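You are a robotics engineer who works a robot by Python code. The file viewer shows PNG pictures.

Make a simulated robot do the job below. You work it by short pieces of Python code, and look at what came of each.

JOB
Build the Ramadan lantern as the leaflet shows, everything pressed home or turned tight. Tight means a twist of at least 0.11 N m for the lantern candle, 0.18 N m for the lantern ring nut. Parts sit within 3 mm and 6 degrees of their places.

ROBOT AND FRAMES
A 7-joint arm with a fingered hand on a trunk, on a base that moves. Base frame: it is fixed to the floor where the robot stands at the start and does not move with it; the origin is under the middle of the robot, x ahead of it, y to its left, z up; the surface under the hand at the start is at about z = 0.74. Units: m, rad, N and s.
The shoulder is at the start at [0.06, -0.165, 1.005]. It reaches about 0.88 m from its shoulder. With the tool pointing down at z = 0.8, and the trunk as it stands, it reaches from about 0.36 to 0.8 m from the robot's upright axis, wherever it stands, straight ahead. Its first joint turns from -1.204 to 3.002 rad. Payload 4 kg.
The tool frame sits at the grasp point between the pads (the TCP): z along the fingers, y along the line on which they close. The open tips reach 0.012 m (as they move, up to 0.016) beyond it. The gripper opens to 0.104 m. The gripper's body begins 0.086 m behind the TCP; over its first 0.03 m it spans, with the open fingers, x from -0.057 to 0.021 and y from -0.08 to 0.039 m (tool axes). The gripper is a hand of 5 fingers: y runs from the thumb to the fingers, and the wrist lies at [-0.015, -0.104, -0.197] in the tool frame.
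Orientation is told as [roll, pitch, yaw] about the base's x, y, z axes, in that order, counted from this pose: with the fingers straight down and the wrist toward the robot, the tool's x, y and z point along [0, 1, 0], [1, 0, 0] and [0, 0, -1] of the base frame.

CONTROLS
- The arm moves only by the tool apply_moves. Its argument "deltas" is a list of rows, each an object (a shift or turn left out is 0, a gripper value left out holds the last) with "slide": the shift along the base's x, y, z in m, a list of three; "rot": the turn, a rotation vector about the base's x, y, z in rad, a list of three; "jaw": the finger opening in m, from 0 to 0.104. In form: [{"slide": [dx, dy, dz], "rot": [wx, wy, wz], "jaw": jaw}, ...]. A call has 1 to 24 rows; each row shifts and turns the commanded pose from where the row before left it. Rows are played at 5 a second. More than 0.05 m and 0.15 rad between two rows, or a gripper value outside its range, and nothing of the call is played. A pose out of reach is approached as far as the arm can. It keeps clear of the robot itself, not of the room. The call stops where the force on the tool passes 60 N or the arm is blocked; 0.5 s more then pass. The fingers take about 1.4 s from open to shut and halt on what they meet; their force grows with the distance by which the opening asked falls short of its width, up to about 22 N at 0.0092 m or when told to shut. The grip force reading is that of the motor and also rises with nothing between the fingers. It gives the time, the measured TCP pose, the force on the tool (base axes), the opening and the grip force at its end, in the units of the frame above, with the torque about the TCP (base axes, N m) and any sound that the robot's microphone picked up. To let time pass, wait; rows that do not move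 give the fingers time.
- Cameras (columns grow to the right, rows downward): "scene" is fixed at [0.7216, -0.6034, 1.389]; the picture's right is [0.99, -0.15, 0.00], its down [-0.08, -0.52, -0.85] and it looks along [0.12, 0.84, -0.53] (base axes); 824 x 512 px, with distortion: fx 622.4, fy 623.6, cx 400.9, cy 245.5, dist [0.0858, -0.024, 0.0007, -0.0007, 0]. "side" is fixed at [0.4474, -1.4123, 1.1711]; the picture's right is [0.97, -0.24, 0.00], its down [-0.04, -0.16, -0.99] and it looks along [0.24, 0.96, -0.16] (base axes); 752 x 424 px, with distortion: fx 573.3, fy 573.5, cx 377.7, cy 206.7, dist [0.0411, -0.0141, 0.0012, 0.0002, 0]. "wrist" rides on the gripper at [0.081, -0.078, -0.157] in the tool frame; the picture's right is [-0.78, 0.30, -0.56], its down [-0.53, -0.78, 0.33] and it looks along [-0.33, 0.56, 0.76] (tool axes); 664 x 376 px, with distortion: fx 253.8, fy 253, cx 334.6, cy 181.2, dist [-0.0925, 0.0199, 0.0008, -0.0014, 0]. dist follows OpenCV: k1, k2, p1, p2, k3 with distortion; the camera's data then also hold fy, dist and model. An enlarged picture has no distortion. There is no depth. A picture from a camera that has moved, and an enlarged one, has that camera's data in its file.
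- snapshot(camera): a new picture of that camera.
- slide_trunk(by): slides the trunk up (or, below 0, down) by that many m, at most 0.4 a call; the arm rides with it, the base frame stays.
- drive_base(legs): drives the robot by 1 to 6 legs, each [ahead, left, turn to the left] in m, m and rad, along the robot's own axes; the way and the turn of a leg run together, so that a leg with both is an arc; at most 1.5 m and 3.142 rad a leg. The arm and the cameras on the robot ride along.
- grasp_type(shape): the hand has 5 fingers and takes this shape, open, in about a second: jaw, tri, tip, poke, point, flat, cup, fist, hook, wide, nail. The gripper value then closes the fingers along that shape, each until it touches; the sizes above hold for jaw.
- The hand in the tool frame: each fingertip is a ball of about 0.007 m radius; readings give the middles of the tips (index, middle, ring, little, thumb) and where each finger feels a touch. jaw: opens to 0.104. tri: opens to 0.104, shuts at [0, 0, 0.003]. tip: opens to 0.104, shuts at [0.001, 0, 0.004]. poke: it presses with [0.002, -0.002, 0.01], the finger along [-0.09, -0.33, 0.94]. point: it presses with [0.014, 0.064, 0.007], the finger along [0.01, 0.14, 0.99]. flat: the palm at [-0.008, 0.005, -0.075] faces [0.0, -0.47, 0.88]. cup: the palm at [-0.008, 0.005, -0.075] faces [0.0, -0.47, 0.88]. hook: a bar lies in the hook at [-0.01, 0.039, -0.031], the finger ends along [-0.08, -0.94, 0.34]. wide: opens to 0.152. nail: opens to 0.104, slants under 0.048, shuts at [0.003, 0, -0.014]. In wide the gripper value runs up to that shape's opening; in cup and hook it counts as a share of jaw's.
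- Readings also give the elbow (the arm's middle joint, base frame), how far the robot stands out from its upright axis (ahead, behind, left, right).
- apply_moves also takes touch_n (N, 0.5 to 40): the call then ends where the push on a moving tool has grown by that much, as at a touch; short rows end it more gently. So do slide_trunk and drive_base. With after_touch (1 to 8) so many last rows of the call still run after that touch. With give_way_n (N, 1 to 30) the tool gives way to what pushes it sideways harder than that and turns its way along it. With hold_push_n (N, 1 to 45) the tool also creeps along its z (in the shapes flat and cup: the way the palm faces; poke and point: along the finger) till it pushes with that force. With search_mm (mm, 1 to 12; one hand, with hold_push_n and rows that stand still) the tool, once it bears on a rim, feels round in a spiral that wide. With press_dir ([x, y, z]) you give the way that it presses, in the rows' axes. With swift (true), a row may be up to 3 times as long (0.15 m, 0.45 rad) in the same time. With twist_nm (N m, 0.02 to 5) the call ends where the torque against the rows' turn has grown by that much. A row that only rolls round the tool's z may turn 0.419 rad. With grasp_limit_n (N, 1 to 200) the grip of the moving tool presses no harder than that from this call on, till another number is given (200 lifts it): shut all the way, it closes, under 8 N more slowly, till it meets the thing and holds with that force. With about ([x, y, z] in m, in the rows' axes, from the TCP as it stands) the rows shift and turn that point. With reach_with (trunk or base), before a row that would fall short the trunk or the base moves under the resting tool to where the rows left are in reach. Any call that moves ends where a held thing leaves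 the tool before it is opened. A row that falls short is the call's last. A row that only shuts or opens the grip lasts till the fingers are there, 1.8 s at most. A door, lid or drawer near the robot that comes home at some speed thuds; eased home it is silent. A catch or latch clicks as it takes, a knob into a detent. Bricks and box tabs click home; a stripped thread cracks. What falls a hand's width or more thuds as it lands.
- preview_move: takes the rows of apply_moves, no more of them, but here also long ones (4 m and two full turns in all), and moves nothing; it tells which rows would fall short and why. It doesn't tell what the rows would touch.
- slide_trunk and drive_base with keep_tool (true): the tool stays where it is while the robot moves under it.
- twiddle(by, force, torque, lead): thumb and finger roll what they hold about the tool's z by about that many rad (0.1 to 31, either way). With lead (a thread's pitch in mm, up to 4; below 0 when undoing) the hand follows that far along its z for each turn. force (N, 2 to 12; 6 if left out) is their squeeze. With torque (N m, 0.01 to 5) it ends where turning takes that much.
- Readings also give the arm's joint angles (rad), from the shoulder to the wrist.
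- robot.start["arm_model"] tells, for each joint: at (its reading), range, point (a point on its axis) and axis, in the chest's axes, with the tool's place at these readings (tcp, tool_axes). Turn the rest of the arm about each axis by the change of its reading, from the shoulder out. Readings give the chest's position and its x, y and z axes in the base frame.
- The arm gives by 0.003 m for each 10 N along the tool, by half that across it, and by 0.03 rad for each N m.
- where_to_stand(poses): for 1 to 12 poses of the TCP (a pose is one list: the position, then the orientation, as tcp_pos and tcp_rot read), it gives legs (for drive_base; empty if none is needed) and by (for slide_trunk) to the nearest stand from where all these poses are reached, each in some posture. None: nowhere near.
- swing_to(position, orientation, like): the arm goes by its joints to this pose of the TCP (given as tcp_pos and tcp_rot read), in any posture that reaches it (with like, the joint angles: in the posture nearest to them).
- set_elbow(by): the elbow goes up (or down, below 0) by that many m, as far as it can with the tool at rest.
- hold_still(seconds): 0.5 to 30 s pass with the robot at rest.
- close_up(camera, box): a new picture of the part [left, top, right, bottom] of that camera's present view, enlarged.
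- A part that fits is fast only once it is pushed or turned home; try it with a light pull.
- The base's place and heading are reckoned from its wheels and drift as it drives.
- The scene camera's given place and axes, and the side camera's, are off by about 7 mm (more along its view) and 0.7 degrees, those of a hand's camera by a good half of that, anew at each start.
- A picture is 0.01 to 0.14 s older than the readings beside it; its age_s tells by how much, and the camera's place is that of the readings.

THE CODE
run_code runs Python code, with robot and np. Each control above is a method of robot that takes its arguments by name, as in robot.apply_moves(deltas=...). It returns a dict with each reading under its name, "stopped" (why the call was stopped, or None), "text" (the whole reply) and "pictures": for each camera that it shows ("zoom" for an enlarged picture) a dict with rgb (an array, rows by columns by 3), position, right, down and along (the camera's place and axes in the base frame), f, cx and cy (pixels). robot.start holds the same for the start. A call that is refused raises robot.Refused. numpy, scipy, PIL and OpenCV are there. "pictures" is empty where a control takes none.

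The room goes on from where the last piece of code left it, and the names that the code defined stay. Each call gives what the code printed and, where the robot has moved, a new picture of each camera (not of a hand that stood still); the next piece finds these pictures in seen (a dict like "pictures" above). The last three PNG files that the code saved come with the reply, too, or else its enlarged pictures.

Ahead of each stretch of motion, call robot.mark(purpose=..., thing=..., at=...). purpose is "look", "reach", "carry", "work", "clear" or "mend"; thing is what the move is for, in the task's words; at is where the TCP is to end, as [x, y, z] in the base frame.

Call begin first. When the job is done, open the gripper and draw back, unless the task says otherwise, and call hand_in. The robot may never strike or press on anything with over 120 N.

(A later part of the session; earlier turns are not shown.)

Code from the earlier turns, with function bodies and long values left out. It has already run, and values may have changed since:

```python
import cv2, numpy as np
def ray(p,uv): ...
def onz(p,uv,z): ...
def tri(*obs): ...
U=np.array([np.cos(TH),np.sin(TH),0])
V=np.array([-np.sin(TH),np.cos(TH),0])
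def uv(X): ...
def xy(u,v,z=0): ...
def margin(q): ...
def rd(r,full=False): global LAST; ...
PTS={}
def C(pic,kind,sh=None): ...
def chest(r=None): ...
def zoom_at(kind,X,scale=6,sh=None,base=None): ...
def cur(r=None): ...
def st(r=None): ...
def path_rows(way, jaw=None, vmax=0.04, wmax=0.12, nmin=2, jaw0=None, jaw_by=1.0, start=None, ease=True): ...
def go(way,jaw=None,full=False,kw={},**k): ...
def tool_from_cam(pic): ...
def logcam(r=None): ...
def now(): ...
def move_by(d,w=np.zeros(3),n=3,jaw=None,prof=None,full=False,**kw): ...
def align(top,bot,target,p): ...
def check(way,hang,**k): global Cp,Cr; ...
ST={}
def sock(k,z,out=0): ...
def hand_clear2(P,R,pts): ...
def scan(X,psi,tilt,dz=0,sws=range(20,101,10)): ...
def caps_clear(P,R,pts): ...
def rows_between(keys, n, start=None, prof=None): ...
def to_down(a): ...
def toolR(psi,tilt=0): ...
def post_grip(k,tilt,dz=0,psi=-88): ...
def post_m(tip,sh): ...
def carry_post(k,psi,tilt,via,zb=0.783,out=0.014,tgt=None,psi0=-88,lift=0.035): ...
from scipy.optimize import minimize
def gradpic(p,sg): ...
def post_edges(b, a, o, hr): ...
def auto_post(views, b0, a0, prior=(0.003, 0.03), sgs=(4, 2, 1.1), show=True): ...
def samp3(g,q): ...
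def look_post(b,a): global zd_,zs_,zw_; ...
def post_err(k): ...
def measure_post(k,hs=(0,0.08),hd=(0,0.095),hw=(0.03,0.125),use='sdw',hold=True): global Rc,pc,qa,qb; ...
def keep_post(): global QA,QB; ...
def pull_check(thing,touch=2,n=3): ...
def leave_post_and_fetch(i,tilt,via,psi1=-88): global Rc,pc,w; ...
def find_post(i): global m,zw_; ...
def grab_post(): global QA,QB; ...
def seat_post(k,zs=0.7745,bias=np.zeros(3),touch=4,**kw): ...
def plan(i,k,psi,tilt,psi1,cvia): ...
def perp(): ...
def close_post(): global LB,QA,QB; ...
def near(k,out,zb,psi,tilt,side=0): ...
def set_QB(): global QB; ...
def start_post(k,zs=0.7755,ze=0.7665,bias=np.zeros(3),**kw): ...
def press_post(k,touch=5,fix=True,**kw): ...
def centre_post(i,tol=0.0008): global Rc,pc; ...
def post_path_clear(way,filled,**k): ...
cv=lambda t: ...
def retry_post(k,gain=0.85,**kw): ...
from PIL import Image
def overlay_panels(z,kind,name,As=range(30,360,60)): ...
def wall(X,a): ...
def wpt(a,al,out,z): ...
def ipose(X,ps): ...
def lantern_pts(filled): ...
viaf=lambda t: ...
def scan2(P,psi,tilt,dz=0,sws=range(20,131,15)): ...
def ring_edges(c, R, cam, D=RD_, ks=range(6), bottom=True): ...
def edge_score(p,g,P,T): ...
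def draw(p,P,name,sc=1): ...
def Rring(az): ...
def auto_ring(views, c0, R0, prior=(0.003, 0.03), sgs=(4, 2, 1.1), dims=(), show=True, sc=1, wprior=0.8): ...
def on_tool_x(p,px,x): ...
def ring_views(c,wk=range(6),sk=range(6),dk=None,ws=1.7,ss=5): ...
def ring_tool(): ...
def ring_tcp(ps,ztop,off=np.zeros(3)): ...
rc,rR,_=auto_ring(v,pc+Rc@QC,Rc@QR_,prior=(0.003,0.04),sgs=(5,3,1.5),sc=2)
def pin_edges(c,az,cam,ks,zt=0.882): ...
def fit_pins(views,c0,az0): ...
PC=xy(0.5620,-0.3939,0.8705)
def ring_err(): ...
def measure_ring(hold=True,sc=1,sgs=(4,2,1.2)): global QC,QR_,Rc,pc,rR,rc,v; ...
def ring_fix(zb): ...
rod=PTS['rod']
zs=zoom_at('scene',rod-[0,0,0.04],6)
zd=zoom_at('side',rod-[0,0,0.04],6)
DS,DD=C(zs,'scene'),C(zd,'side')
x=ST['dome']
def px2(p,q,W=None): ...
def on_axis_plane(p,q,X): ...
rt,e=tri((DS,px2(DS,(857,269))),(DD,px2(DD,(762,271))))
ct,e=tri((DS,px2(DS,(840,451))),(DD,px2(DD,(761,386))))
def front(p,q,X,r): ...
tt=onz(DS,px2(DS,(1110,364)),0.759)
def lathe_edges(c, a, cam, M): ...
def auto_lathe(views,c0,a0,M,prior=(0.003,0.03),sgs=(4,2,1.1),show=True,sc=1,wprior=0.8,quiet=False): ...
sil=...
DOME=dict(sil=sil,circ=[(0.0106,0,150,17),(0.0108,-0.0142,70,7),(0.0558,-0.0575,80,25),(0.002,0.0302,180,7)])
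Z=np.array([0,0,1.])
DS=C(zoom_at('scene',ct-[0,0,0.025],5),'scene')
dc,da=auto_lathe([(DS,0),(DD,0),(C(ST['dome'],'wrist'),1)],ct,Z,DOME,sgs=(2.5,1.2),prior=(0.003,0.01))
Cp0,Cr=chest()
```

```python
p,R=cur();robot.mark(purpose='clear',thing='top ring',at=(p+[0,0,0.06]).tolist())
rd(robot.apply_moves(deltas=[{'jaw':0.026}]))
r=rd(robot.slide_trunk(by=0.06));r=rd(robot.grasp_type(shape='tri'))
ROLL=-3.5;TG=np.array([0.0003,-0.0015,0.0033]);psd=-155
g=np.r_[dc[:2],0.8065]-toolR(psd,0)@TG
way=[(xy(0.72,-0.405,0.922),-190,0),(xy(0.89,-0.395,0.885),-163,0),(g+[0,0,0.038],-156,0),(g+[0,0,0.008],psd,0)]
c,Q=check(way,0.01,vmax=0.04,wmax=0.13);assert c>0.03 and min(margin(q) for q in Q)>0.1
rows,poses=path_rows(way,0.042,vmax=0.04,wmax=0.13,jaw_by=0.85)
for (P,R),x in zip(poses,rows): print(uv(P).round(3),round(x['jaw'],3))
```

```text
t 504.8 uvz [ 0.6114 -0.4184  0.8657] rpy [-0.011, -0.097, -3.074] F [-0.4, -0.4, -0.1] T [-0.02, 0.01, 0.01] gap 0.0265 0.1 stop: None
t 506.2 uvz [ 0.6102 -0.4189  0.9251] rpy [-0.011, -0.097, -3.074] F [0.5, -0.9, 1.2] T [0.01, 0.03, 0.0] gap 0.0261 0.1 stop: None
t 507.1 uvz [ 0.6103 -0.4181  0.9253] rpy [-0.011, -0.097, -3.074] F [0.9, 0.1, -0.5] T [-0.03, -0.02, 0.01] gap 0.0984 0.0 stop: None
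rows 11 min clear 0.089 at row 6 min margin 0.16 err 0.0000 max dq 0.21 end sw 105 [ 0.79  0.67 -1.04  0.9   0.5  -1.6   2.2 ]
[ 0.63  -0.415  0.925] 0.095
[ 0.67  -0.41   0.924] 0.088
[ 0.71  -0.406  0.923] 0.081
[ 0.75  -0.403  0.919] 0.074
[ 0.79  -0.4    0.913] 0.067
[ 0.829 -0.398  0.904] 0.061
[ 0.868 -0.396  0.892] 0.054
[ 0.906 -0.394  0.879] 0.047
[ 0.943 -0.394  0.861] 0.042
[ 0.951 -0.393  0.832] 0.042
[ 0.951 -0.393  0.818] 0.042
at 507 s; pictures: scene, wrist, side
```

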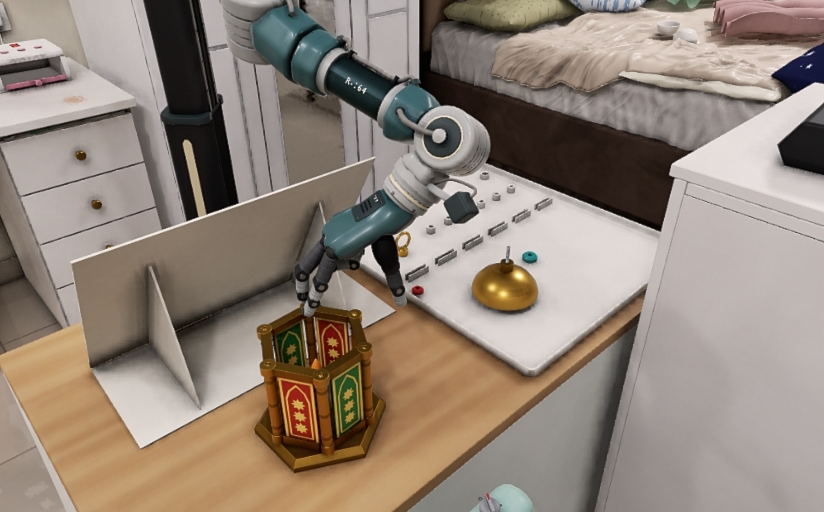

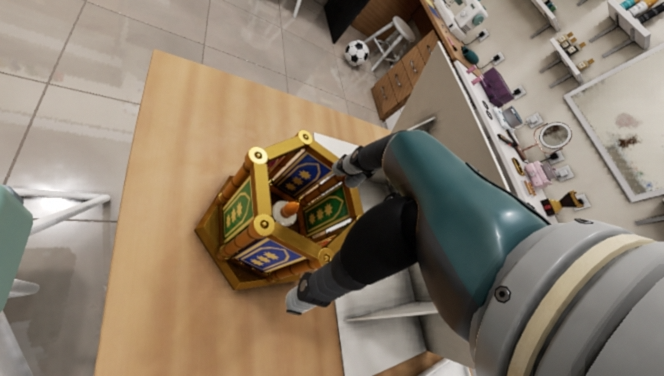

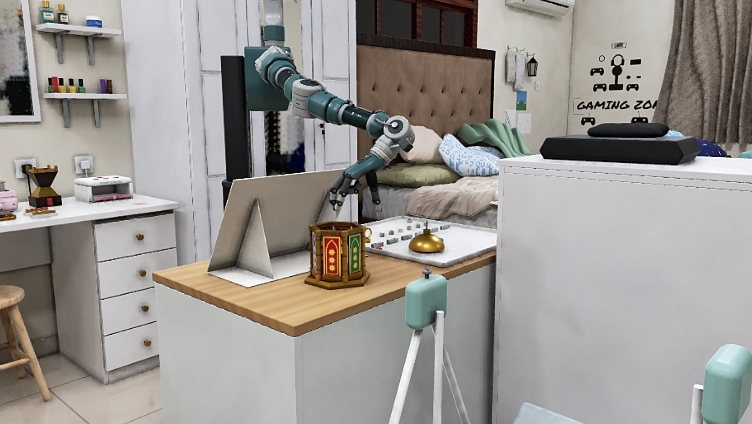

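```python
v=[(C(zoom_at('scene',rc-[0,0,0.008],4.5),'scene'),0,range(6),True),(C(zoom_at('side',rc,6),'side'),0,range(6),True)]
RCS,RRS,_=auto_ring(v,rc,rR,sgs=(2,1.1),show=False)
robot.mark(purpose='reach',thing='dome',at=g.tolist())
r=rd(robot.apply_moves(deltas=rows));st();w=logcam();pc,Rc=tool_from_cam(w);print(r['fingertips'])
DW=dict(sil=DOME['sil'][:13],circ=[(0.0106,0,150,17),(0.002,0.0302,180,7),(0.0108,-0.0142,50,5)])
c_,a_=auto_lathe([(C(zoom_at('wrist',dc+[0,0,0.005],4),'wrist'),0)],dc,Z,DW,prior=(0.0015,0.003),sgs=(6,3,1.5))
print('collar top in tool: wrist',Rc.T@(c_-pc),'pose',Rc.T@(dc-pc))
Image.fromarray(zoom_at('scene',dc,6)['rgb']).save('b.png')
```

```text
centre [ 0.5614 -0.3941  0.8821] az -119.48 normal lean uv deg [-0.08 -0.02] match [0.68, 0.65] wrist off [-0. -0. -0.]
t 510.5 uvz [ 0.9503 -0.3942  0.8189] rpy [0.004, -0.056, -2.102] F [0.6, 0.3, -0.1] T [0.01, 0.04, 0.0] gap 0.0479 4.7 stop: None
   psi -154.6 sw 108 q [ 0.752  0.681 -0.983  0.941  0.464 -1.611  2.187] elbow [ 0.8131 -0.1387  1.1265] chest z 1.3221 leaflet fore 0.091
[[0.0092, 0.0343, 0.0045], [-0.0096, 0.0282, 0.0046], [-0.0251, -0.0066, -0.0558], [-0.0358, -0.009, -0.0623], [0.0002, -0.0288, 0.0031]]
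at [ 0.9514 -0.3939  0.8109] lean uv deg [-0.    0.02] match [0.67] wrist off [-0. -0. -0.]
collar top in tool: wrist [ 0.0002 -0.0012  0.0082] pose [-0.0001 -0.0024  0.0087]
at 511 s; pictures: scene, wrist, side, a.png, b.png
```

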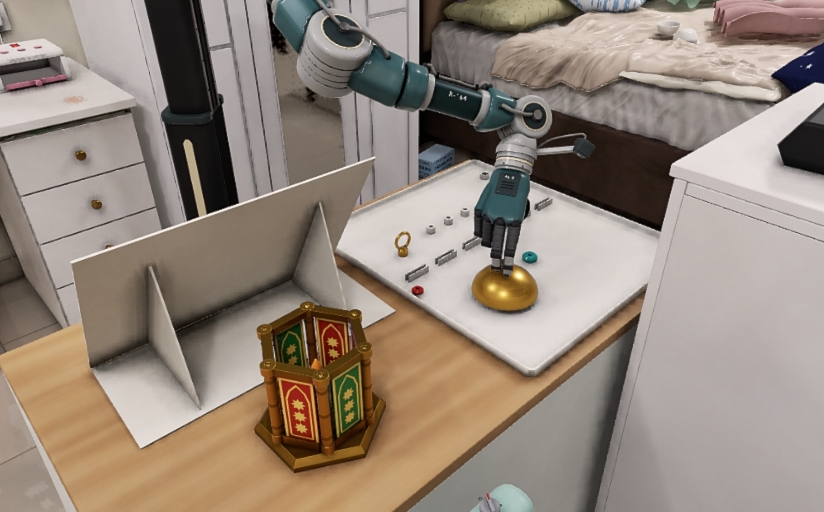

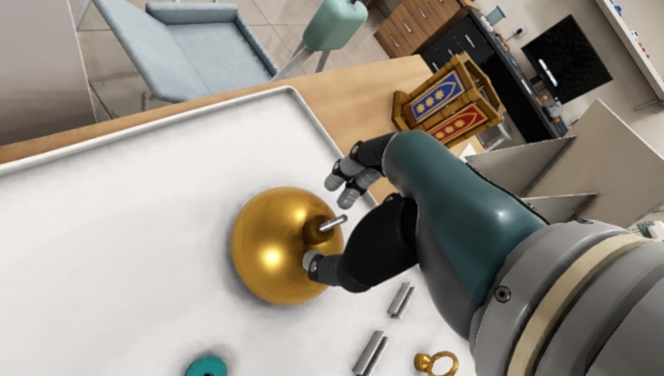

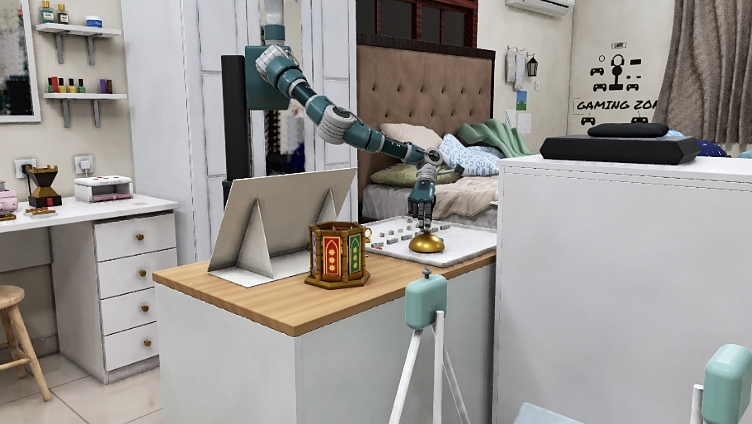

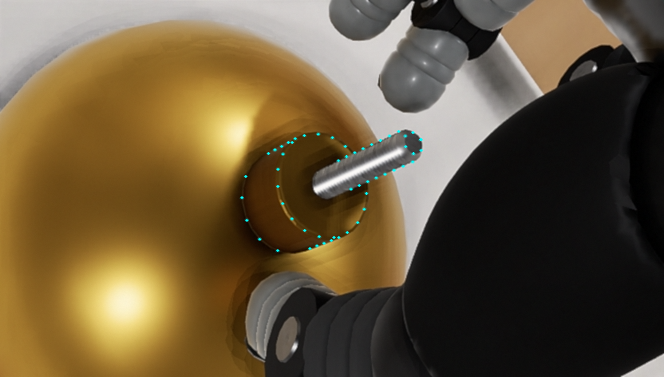

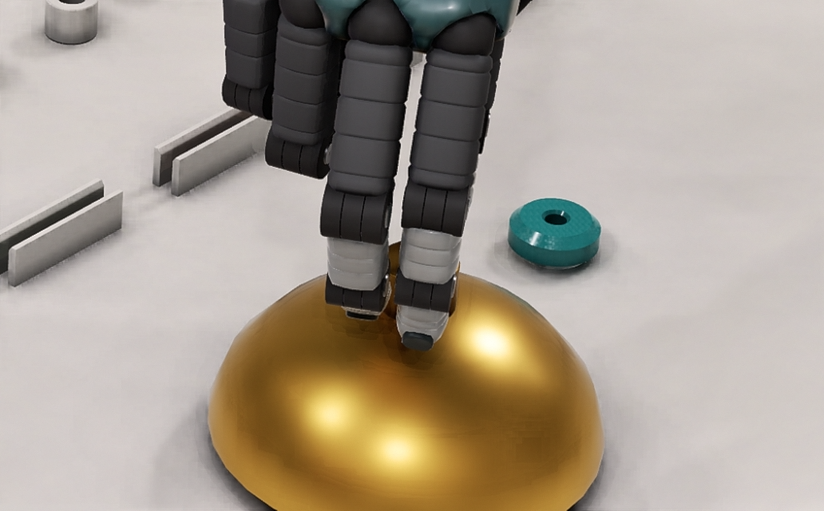

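```python
m=Rc.T@(c_-pc);d=Rc@(m-np.array([0.0,0.0003,-0.0010]));print(uv(d))
r=rd(robot.apply_moves(deltas=[{'slide':(d*0.6).tolist(),'jaw':0.036},{'slide':(d*0.4).tolist(),'jaw':0.03},{'jaw':0.0}],grasp_limit_n=15));w=logcam();pc,Rc=tool_from_cam(w);print(r['fingertips'],r.get('touch'))
DF=dict(sil=DOME['sil'][13:],circ=[(0.0558,-0.0575,80,25)])
def dome_views(c): return [(C(zoom_at('scene',c-[0,0,0.025],5),'scene'),0,DF),(C(zoom_at('side',c-[0,0,0.025],6),'side'),0,DF),(C(zoom_at('wrist',c-[0,0,0.01],2.5),'wrist'),1,DOME)]
dc1,da=auto_lathe(dome_views(dc),dc,Z,DOME,sgs=(4,2,1.2));QD=Rc.T@(dc1-pc);QDA=Rc.T@da;print(QD,QDA)
```

```text
[ 0.001   0.0002 -0.0093]
t 513.0 uvz [ 0.9519 -0.3928  0.8102] rpy [0.004, -0.056, -2.102] F [0.2, -0.5, 0.6] T [0.01, 0.01, 0.02] gap 0.0135 15.5 stop: None
[[0.0079, 0.0114, 0.0038], [-0.0086, 0.011, 0.0035], [-0.0252, -0.0073, -0.0598], [-0.0348, -0.0084, -0.0658], [-0.0001, -0.0161, 0.0028]] [[0.0048, 0.0077, 0.0039], [-0.0072, 0.006, 0.0033], None, None, [0.0002, -0.0114, 0.0028]]
at [ 0.9531 -0.3925  0.8107] lean uv deg [0.23 0.16] match [0.71, 0.78, 0.56] wrist off [-0.   0.2 -0.4]
[ 0.0002 -0.0013 -0.002 ] [ 0.0026  0.0521 -0.9986]
at 513 s; pictures: scene, wrist, side, a.png, b.png, c.png
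```

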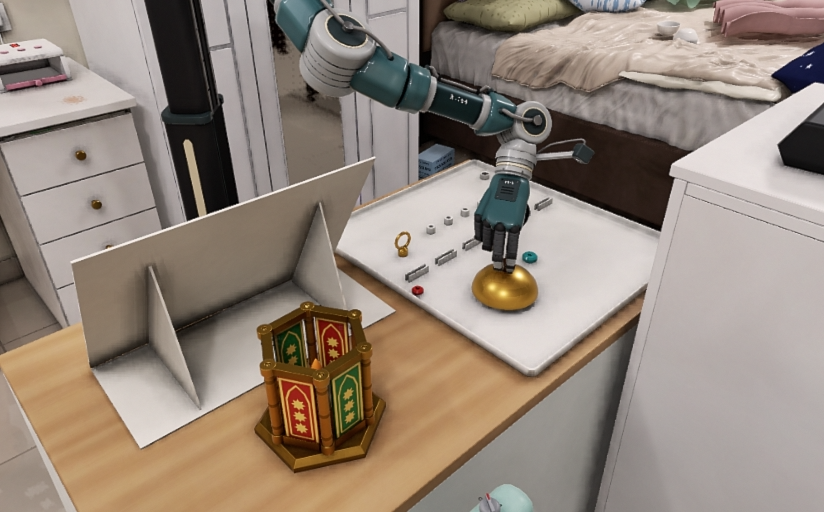

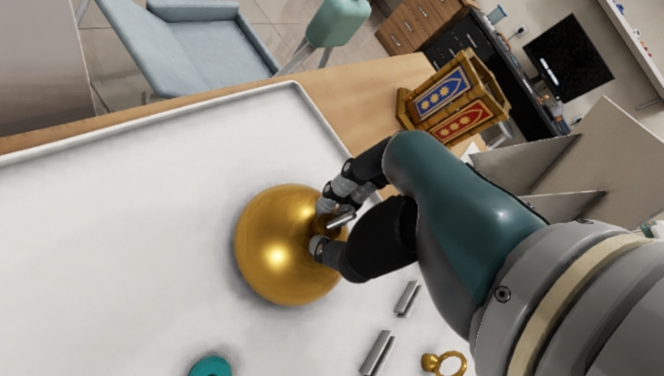

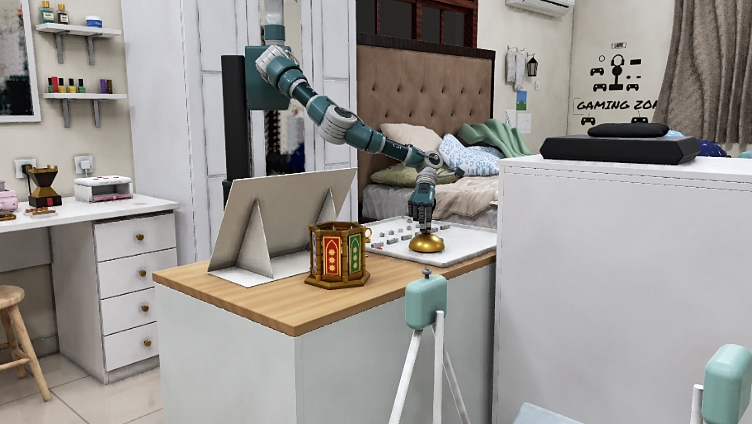

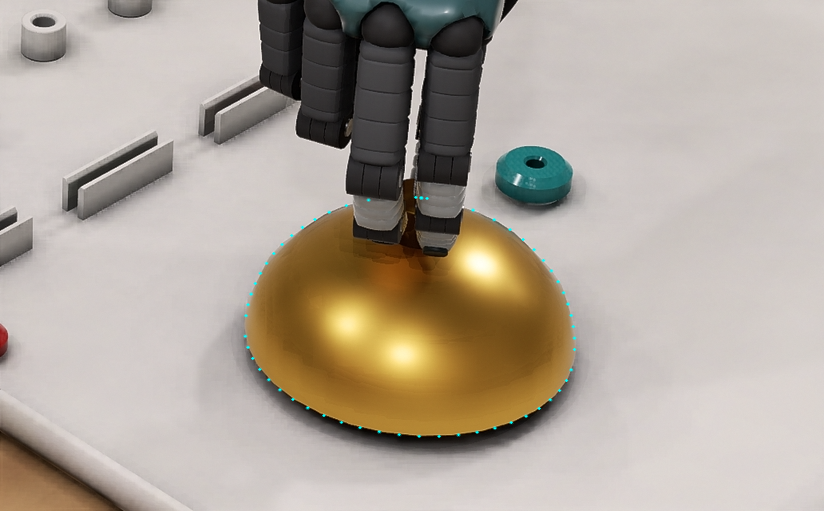

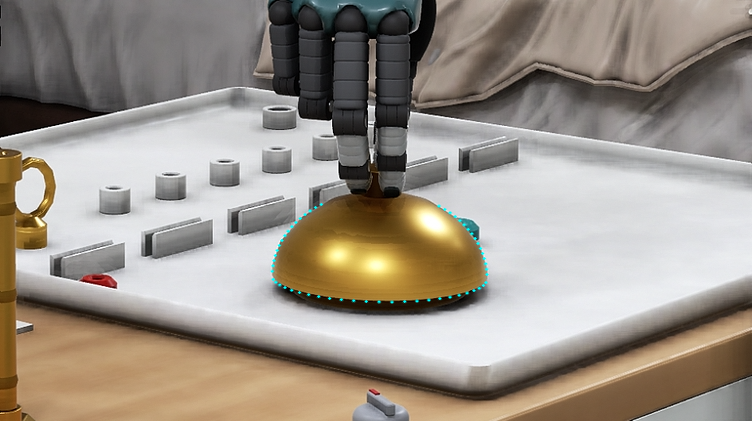

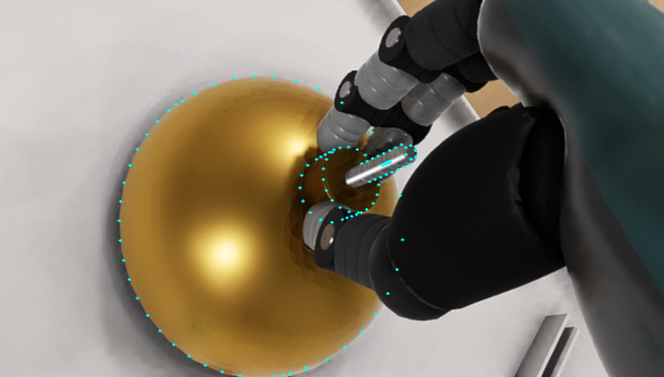

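```python
RT=RCS[2];DSEAT=np.r_[RCS[:2]*0.5+PC[:2]*0.5,RT+0.0575];print(uv(DSEAT))
psp=-170;p,R=cur();tg=DSEAT+[0,0,0.016]-toolR(psp,0)@QD
way=[(p+[0,0,0.025],-155,0),(xy(0.88,-0.394,0.915),-158,0),(xy(0.75,-0.395,0.966),-164,0),(xy(0.62,-0.395,0.965),-169,0),(tg,psp,0)]
c,Q=check(way,0.06,vmax=0.036,wmax=0.12);assert c>0.03 and min(margin(q) for q in Q)>0.08
robot.mark(purpose='carry',thing='dome',at=(tg-[0,0,0.016]).tolist())
r=go(way,vmax=0.036,wmax=0.12);w=logcam();print(r.get('touch'))
def measure_dome(hold=True,sc=1,sgs=(5,2.5,1.2),DM=None):
    global pc,Rc,dc1,da,QD,QDA
    pc,Rc=now();c0,a0=(pc+Rc@QD,Rc@QDA) if hold else (dc1,da)
    dc1,da=auto_lathe(dome_views(c0),c0,a0,DOME,sgs=sgs,sc=sc);QD=Rc.T@(dc1-pc);QDA=Rc.T@da
    lip=dc1-da*0.065;print('   in tool',QD,QDA,'lip off',(uv(lip-np.r_[DSEAT[:2],RT])*1e3).round(1),'rim above ring %.1f'%((dc1[2]-DSEAT[2])*1e3))
measure_dome()
```

```text
[ 0.5617 -0.394   0.9396]
rows 15 min clear 0.079 at row 8 min margin 0.20 err 0.0000 max dq 0.12 end sw 56 [ 0.32  1.63 -1.    1.32  1.11 -1.25  2.17]
t 517.2 uvz [ 0.5595 -0.394   0.9532] rpy [-0.005, -0.066, -2.369] F [-0.7, 0.0, -0.7] T [0.02, 0.03, -0.01] gap 0.0136 14.8 stop: None
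   psi -169.9 sw 54 q [ 0.265  1.642 -0.953  1.342  1.107 -1.248  2.19 ] elbow [ 0.5843 -0.1098  1.3359] chest z 1.3225 leaflet hand 0.105
   miss mm [-0.8  0.  -0.5]
[[0.0048, 0.0079, 0.0027], [-0.0067, 0.0062, 0.003], None, None, [-0.0004, -0.0124, 0.0036]]
at [ 0.5598 -0.3937  0.9537] lean uv deg [0.55 0.72] match [0.58, 0.68, 0.61] wrist off [-0.2  0.7  0.3]
   in tool [ 0.0001 -0.0014 -0.0008] [-0.0142  0.055  -0.9984] lip off [-2.6 -0.5  6.6] rim above ring 14.1
at 517 s; pictures: scene, wrist, side, a.png, b.png, c.png
```

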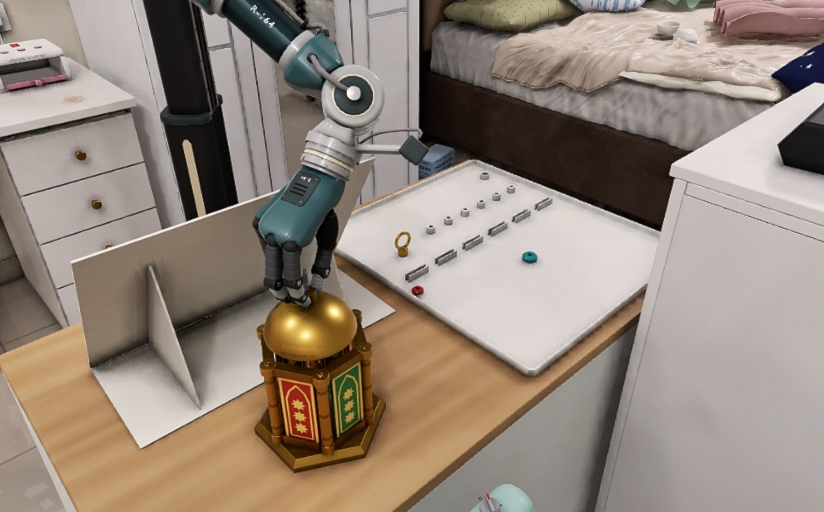

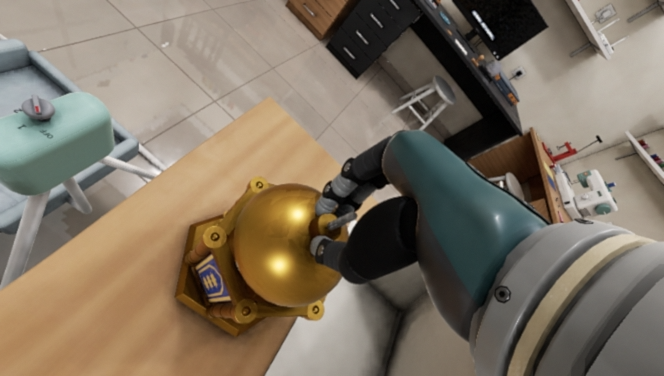

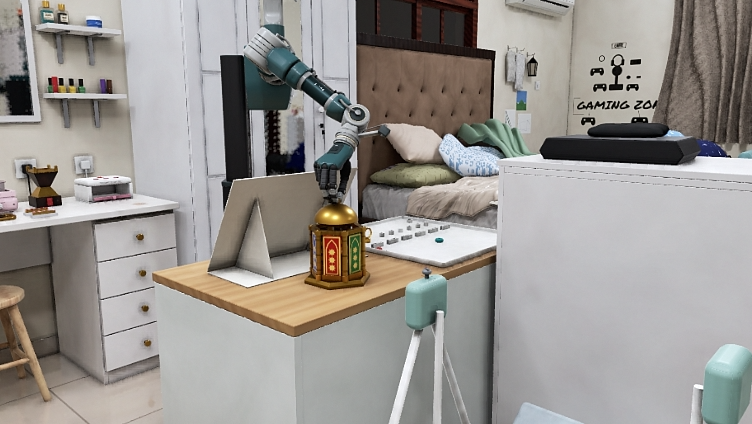

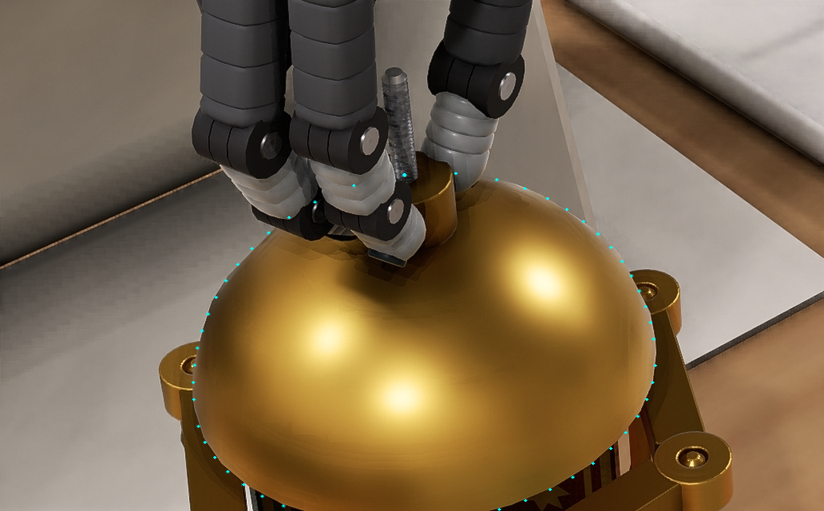

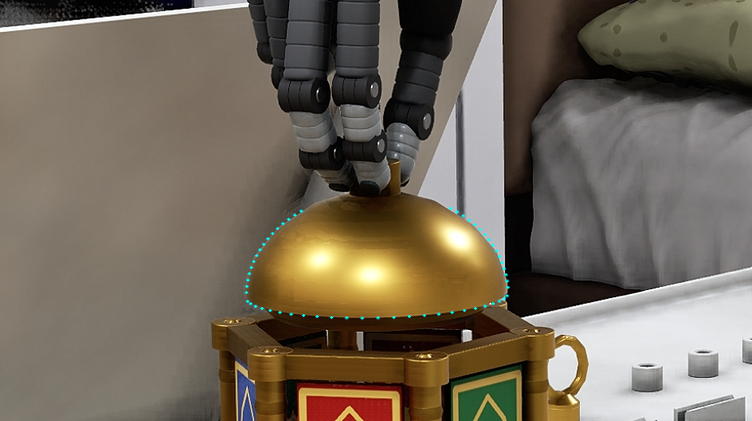

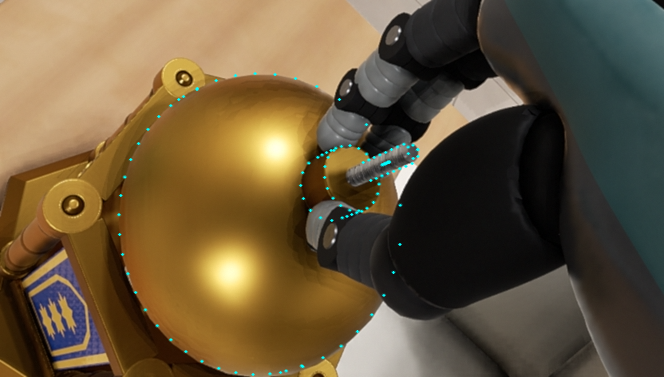

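```python
def dome_views(c): return [(C(zoom_at('scene',c-[0,0,0.04],4.5),'scene'),0,DF),(C(zoom_at('side',c-[0,0,0.035],6),'side'),0,DF),(C(zoom_at('wrist',c-[0,0,0.03],2.2),'wrist'),1,DOME)]
measure_dome(sgs=(3,1.2))
d,wv=align(dc1,dc1-da*0.065,np.r_[DSEAT[:2],RT+0.002],pc);print(uv(d),np.degrees(wv))
move_by(d,wv*0.7,n=3,touch_n=2.5);logcam();measure_dome()
```

```text
at [ 0.5598 -0.3935  0.9537] lean uv deg [0.52 0.73] match [0.7, 0.68, 0.61] wrist off [-0.2  0.4  0.3]
   in tool [-0.0001 -0.0015 -0.0008] [-0.0143  0.0555 -0.9984] lip off [-2.4 -0.3  6.6] rim above ring 14.1
[ 0.0019 -0.0005 -0.0046] [ 0.8929 -0.0163  0.    ]
t 518.1 uvz [ 0.562  -0.3939  0.9494] rpy [-0.01, -0.057, -2.378] F [-0.4, 0.1, -0.2] T [-0.01, -0.03, 0.03] gap 0.0121 15.1 stop: None
at [ 0.5621 -0.3937  0.9496] lean uv deg [-0.34 -0.93] match [0.66, 0.69, 0.63] wrist off [ 0.5 -0.4 -0.2]
   in tool [-0.0009 -0.0011 -0.0017] [ 0.0052  0.0656 -0.9978] lip off [0.8 1.3 2.4] rim above ring 9.9
at 518 s; pictures: scene, wrist, side, a.png, b.png, c.png
```

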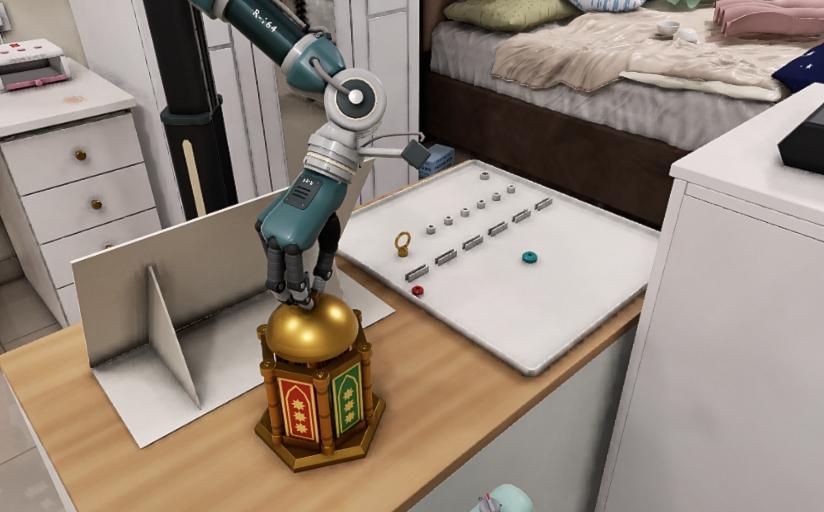

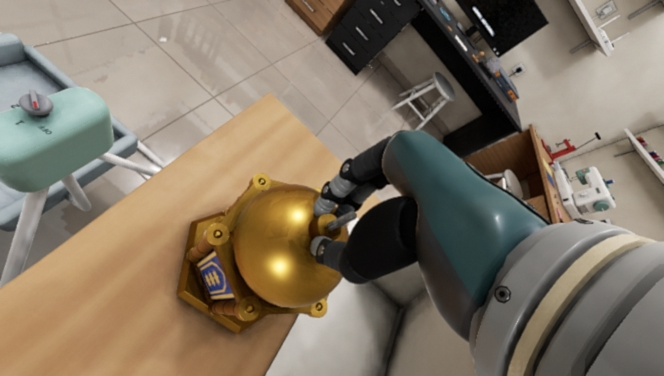

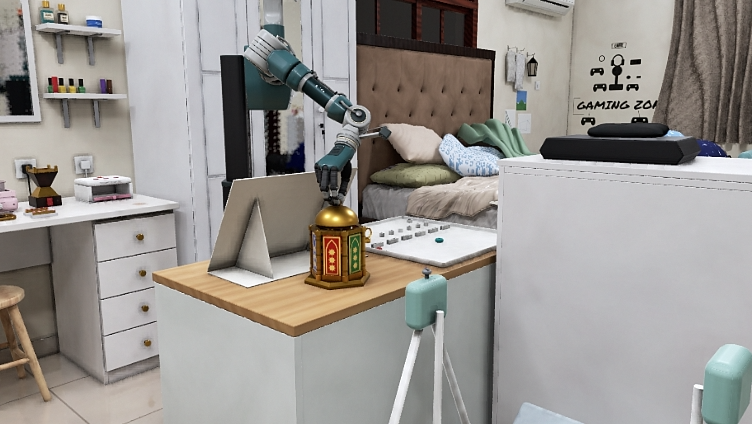

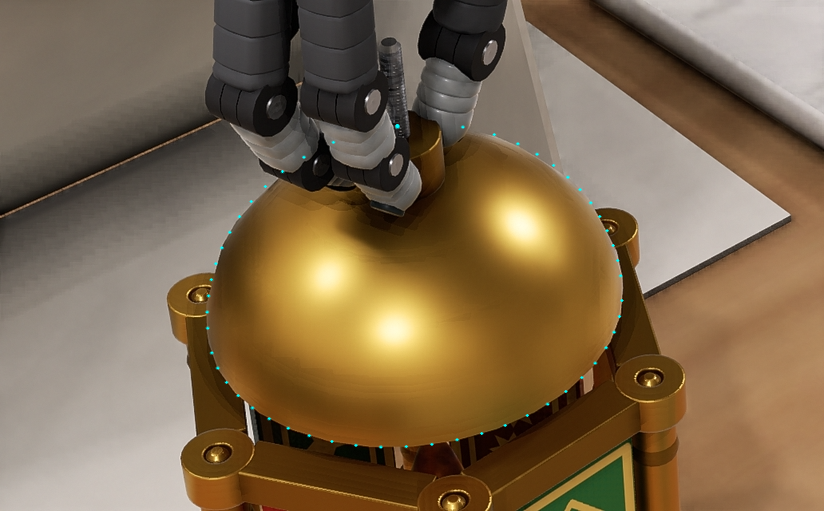

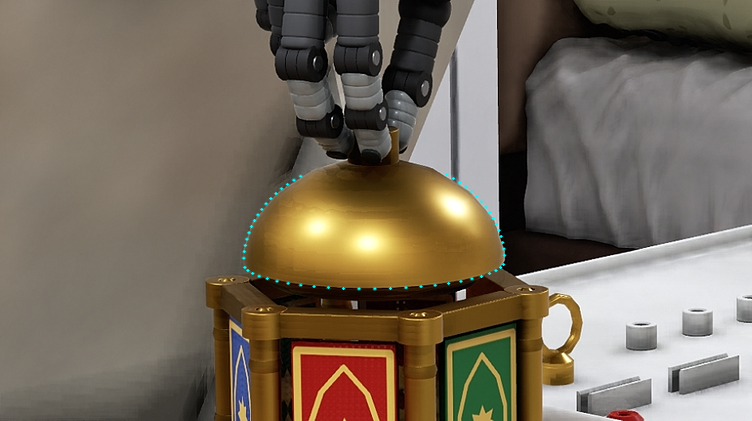

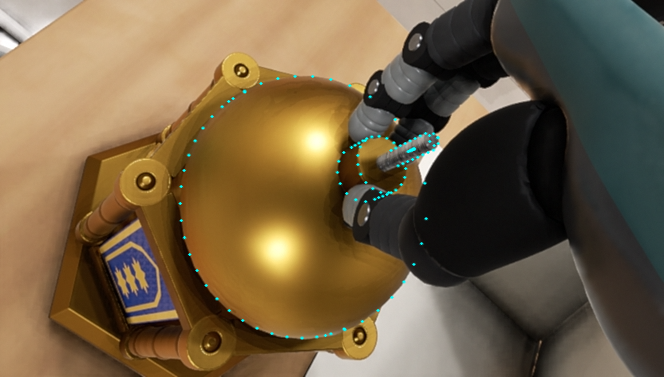

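```python
robot.mark(purpose='work',thing='dome',at=(pc-[0,0,0.01]).tolist())
e=-(U*0.0005+V*0.0008)
rows=[{'slide':(e+[0,0,-0.001]).tolist()}]+[{'slide':[0,0,-0.0018]}]*8
r=rd(robot.apply_moves(deltas=rows,touch_n=7));print([l for l in r['text'].split('\n') if 'heard' in l],r.get('touch'));logcam();measure_dome()
```

```text
t 520.6 uvz [ 0.5629 -0.3944  0.9377] rpy [-0.008, -0.057, -2.376] F [0.2, 1.4, 1.2] T [0.0, -0.01, -0.07] gap 0.0129 15.1 stop: stopped in row 9: the force on the tool changed by as much as was asked; the commanded pose now lies on the row's line, as far along as the tool got
['heard: snap'] [[0.0064, 0.007, 0.0038], [-0.0066, 0.0068, 0.0025], None, None, [-0.0012, -0.0136, 0.0026]]
at [ 0.5622 -0.3929  0.9387] lean uv deg [0.19 0.98] match [0.57, 0.59, 0.6] wrist off [-0.5  0.1  0.4]
   in tool [-0.0008 -0.0019 -0.0001] [-0.0257  0.0525 -0.9983] lip off [ 0.3 -0.  -8.5] rim above ring -1.0
at 521 s; pictures: scene, wrist, side, a.png, b.png, c.png
```

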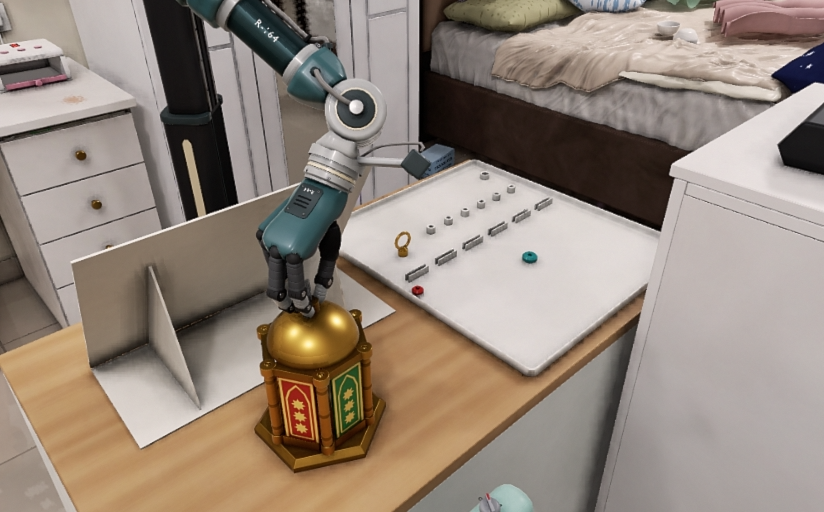

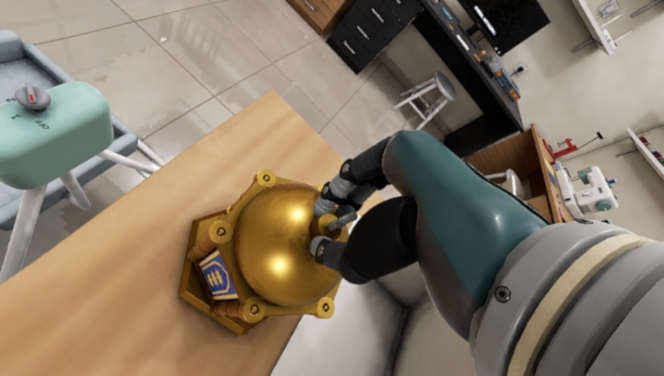

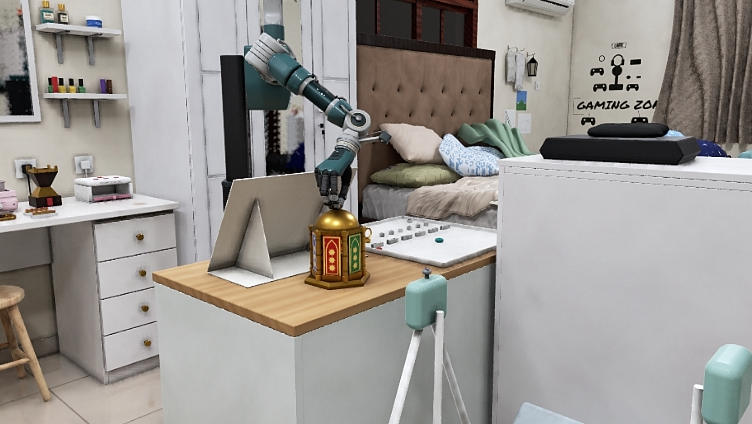

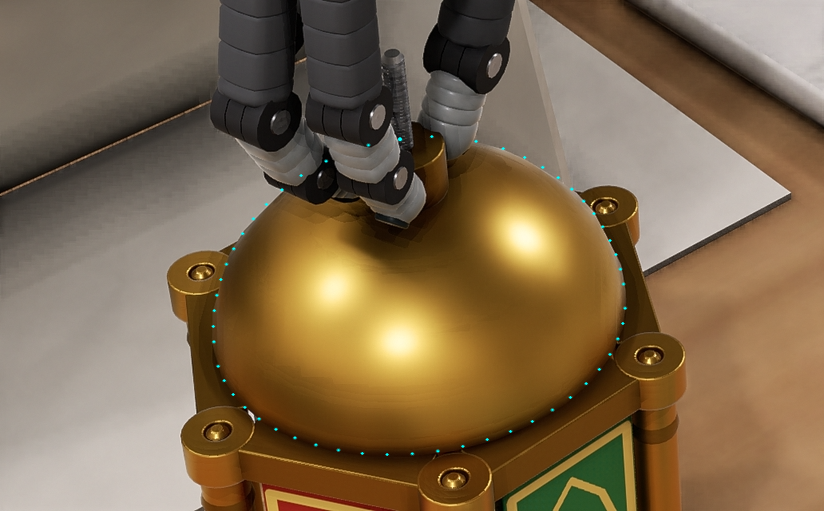

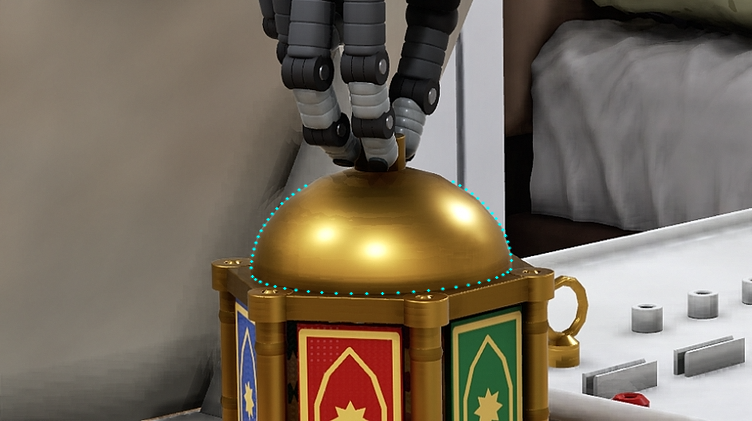

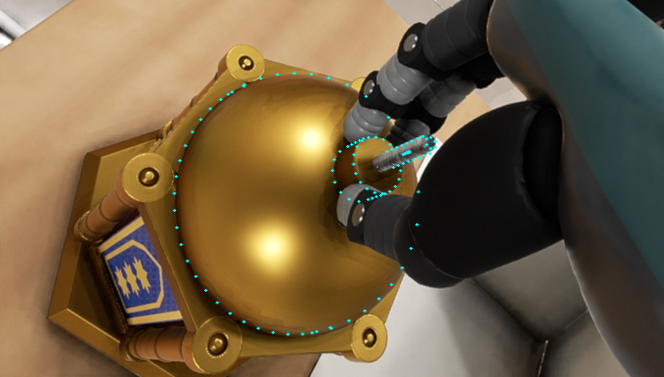

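```python
r=pull_check('dome',touch=3,n=3);logcam();measure_dome(hold=False,sgs=(2,1.2))
ZT=C(zoom_at('scene',xy(1.066,-0.361,0.755),6),'scene');ZTd=C(zoom_at('side',xy(0.96,-0.32,0.76),6),'side');ZR_=C(zoom_at('scene',xy(0.875,-0.25,0.765),6),'scene')
Image.fromarray(ZT['rgb'][155:355,312:512]).resize((800,800),Image.LANCZOS).save('a.png')
Image.fromarray(ZTd['rgb']).resize((1504,848),Image.LANCZOS).save('b.png');Image.fromarray(ZR_['rgb']).resize((1648,1024),Image.LANCZOS).save('c.png')
```

```text
t 521.9 uvz [ 0.5629 -0.3945  0.938 ] rpy [-0.008, -0.057, -2.376] F [-1.4, 1.5, -0.9] T [-0.01, -0.04, 0.01] gap 0.0128 14.6 stop: stopped in row 3: the force on the tool changed by as much as was asked; the commanded pose now lies on the row's line, as far along as the tool got
[]
at [ 0.5621 -0.3928  0.9389] lean uv deg [0.26 0.98] match [0.56, 0.59, 0.62] wrist off [-0.4  0.1  0.3]
   in tool [-0.0011 -0.0017 -0.0001] [-0.0253  0.0517 -0.9983] lip off [ 0.1  0.1 -8.2] rim above ring -0.7
at 522 s; pictures: scene, wrist, side, a.png, b.png, c.png
```

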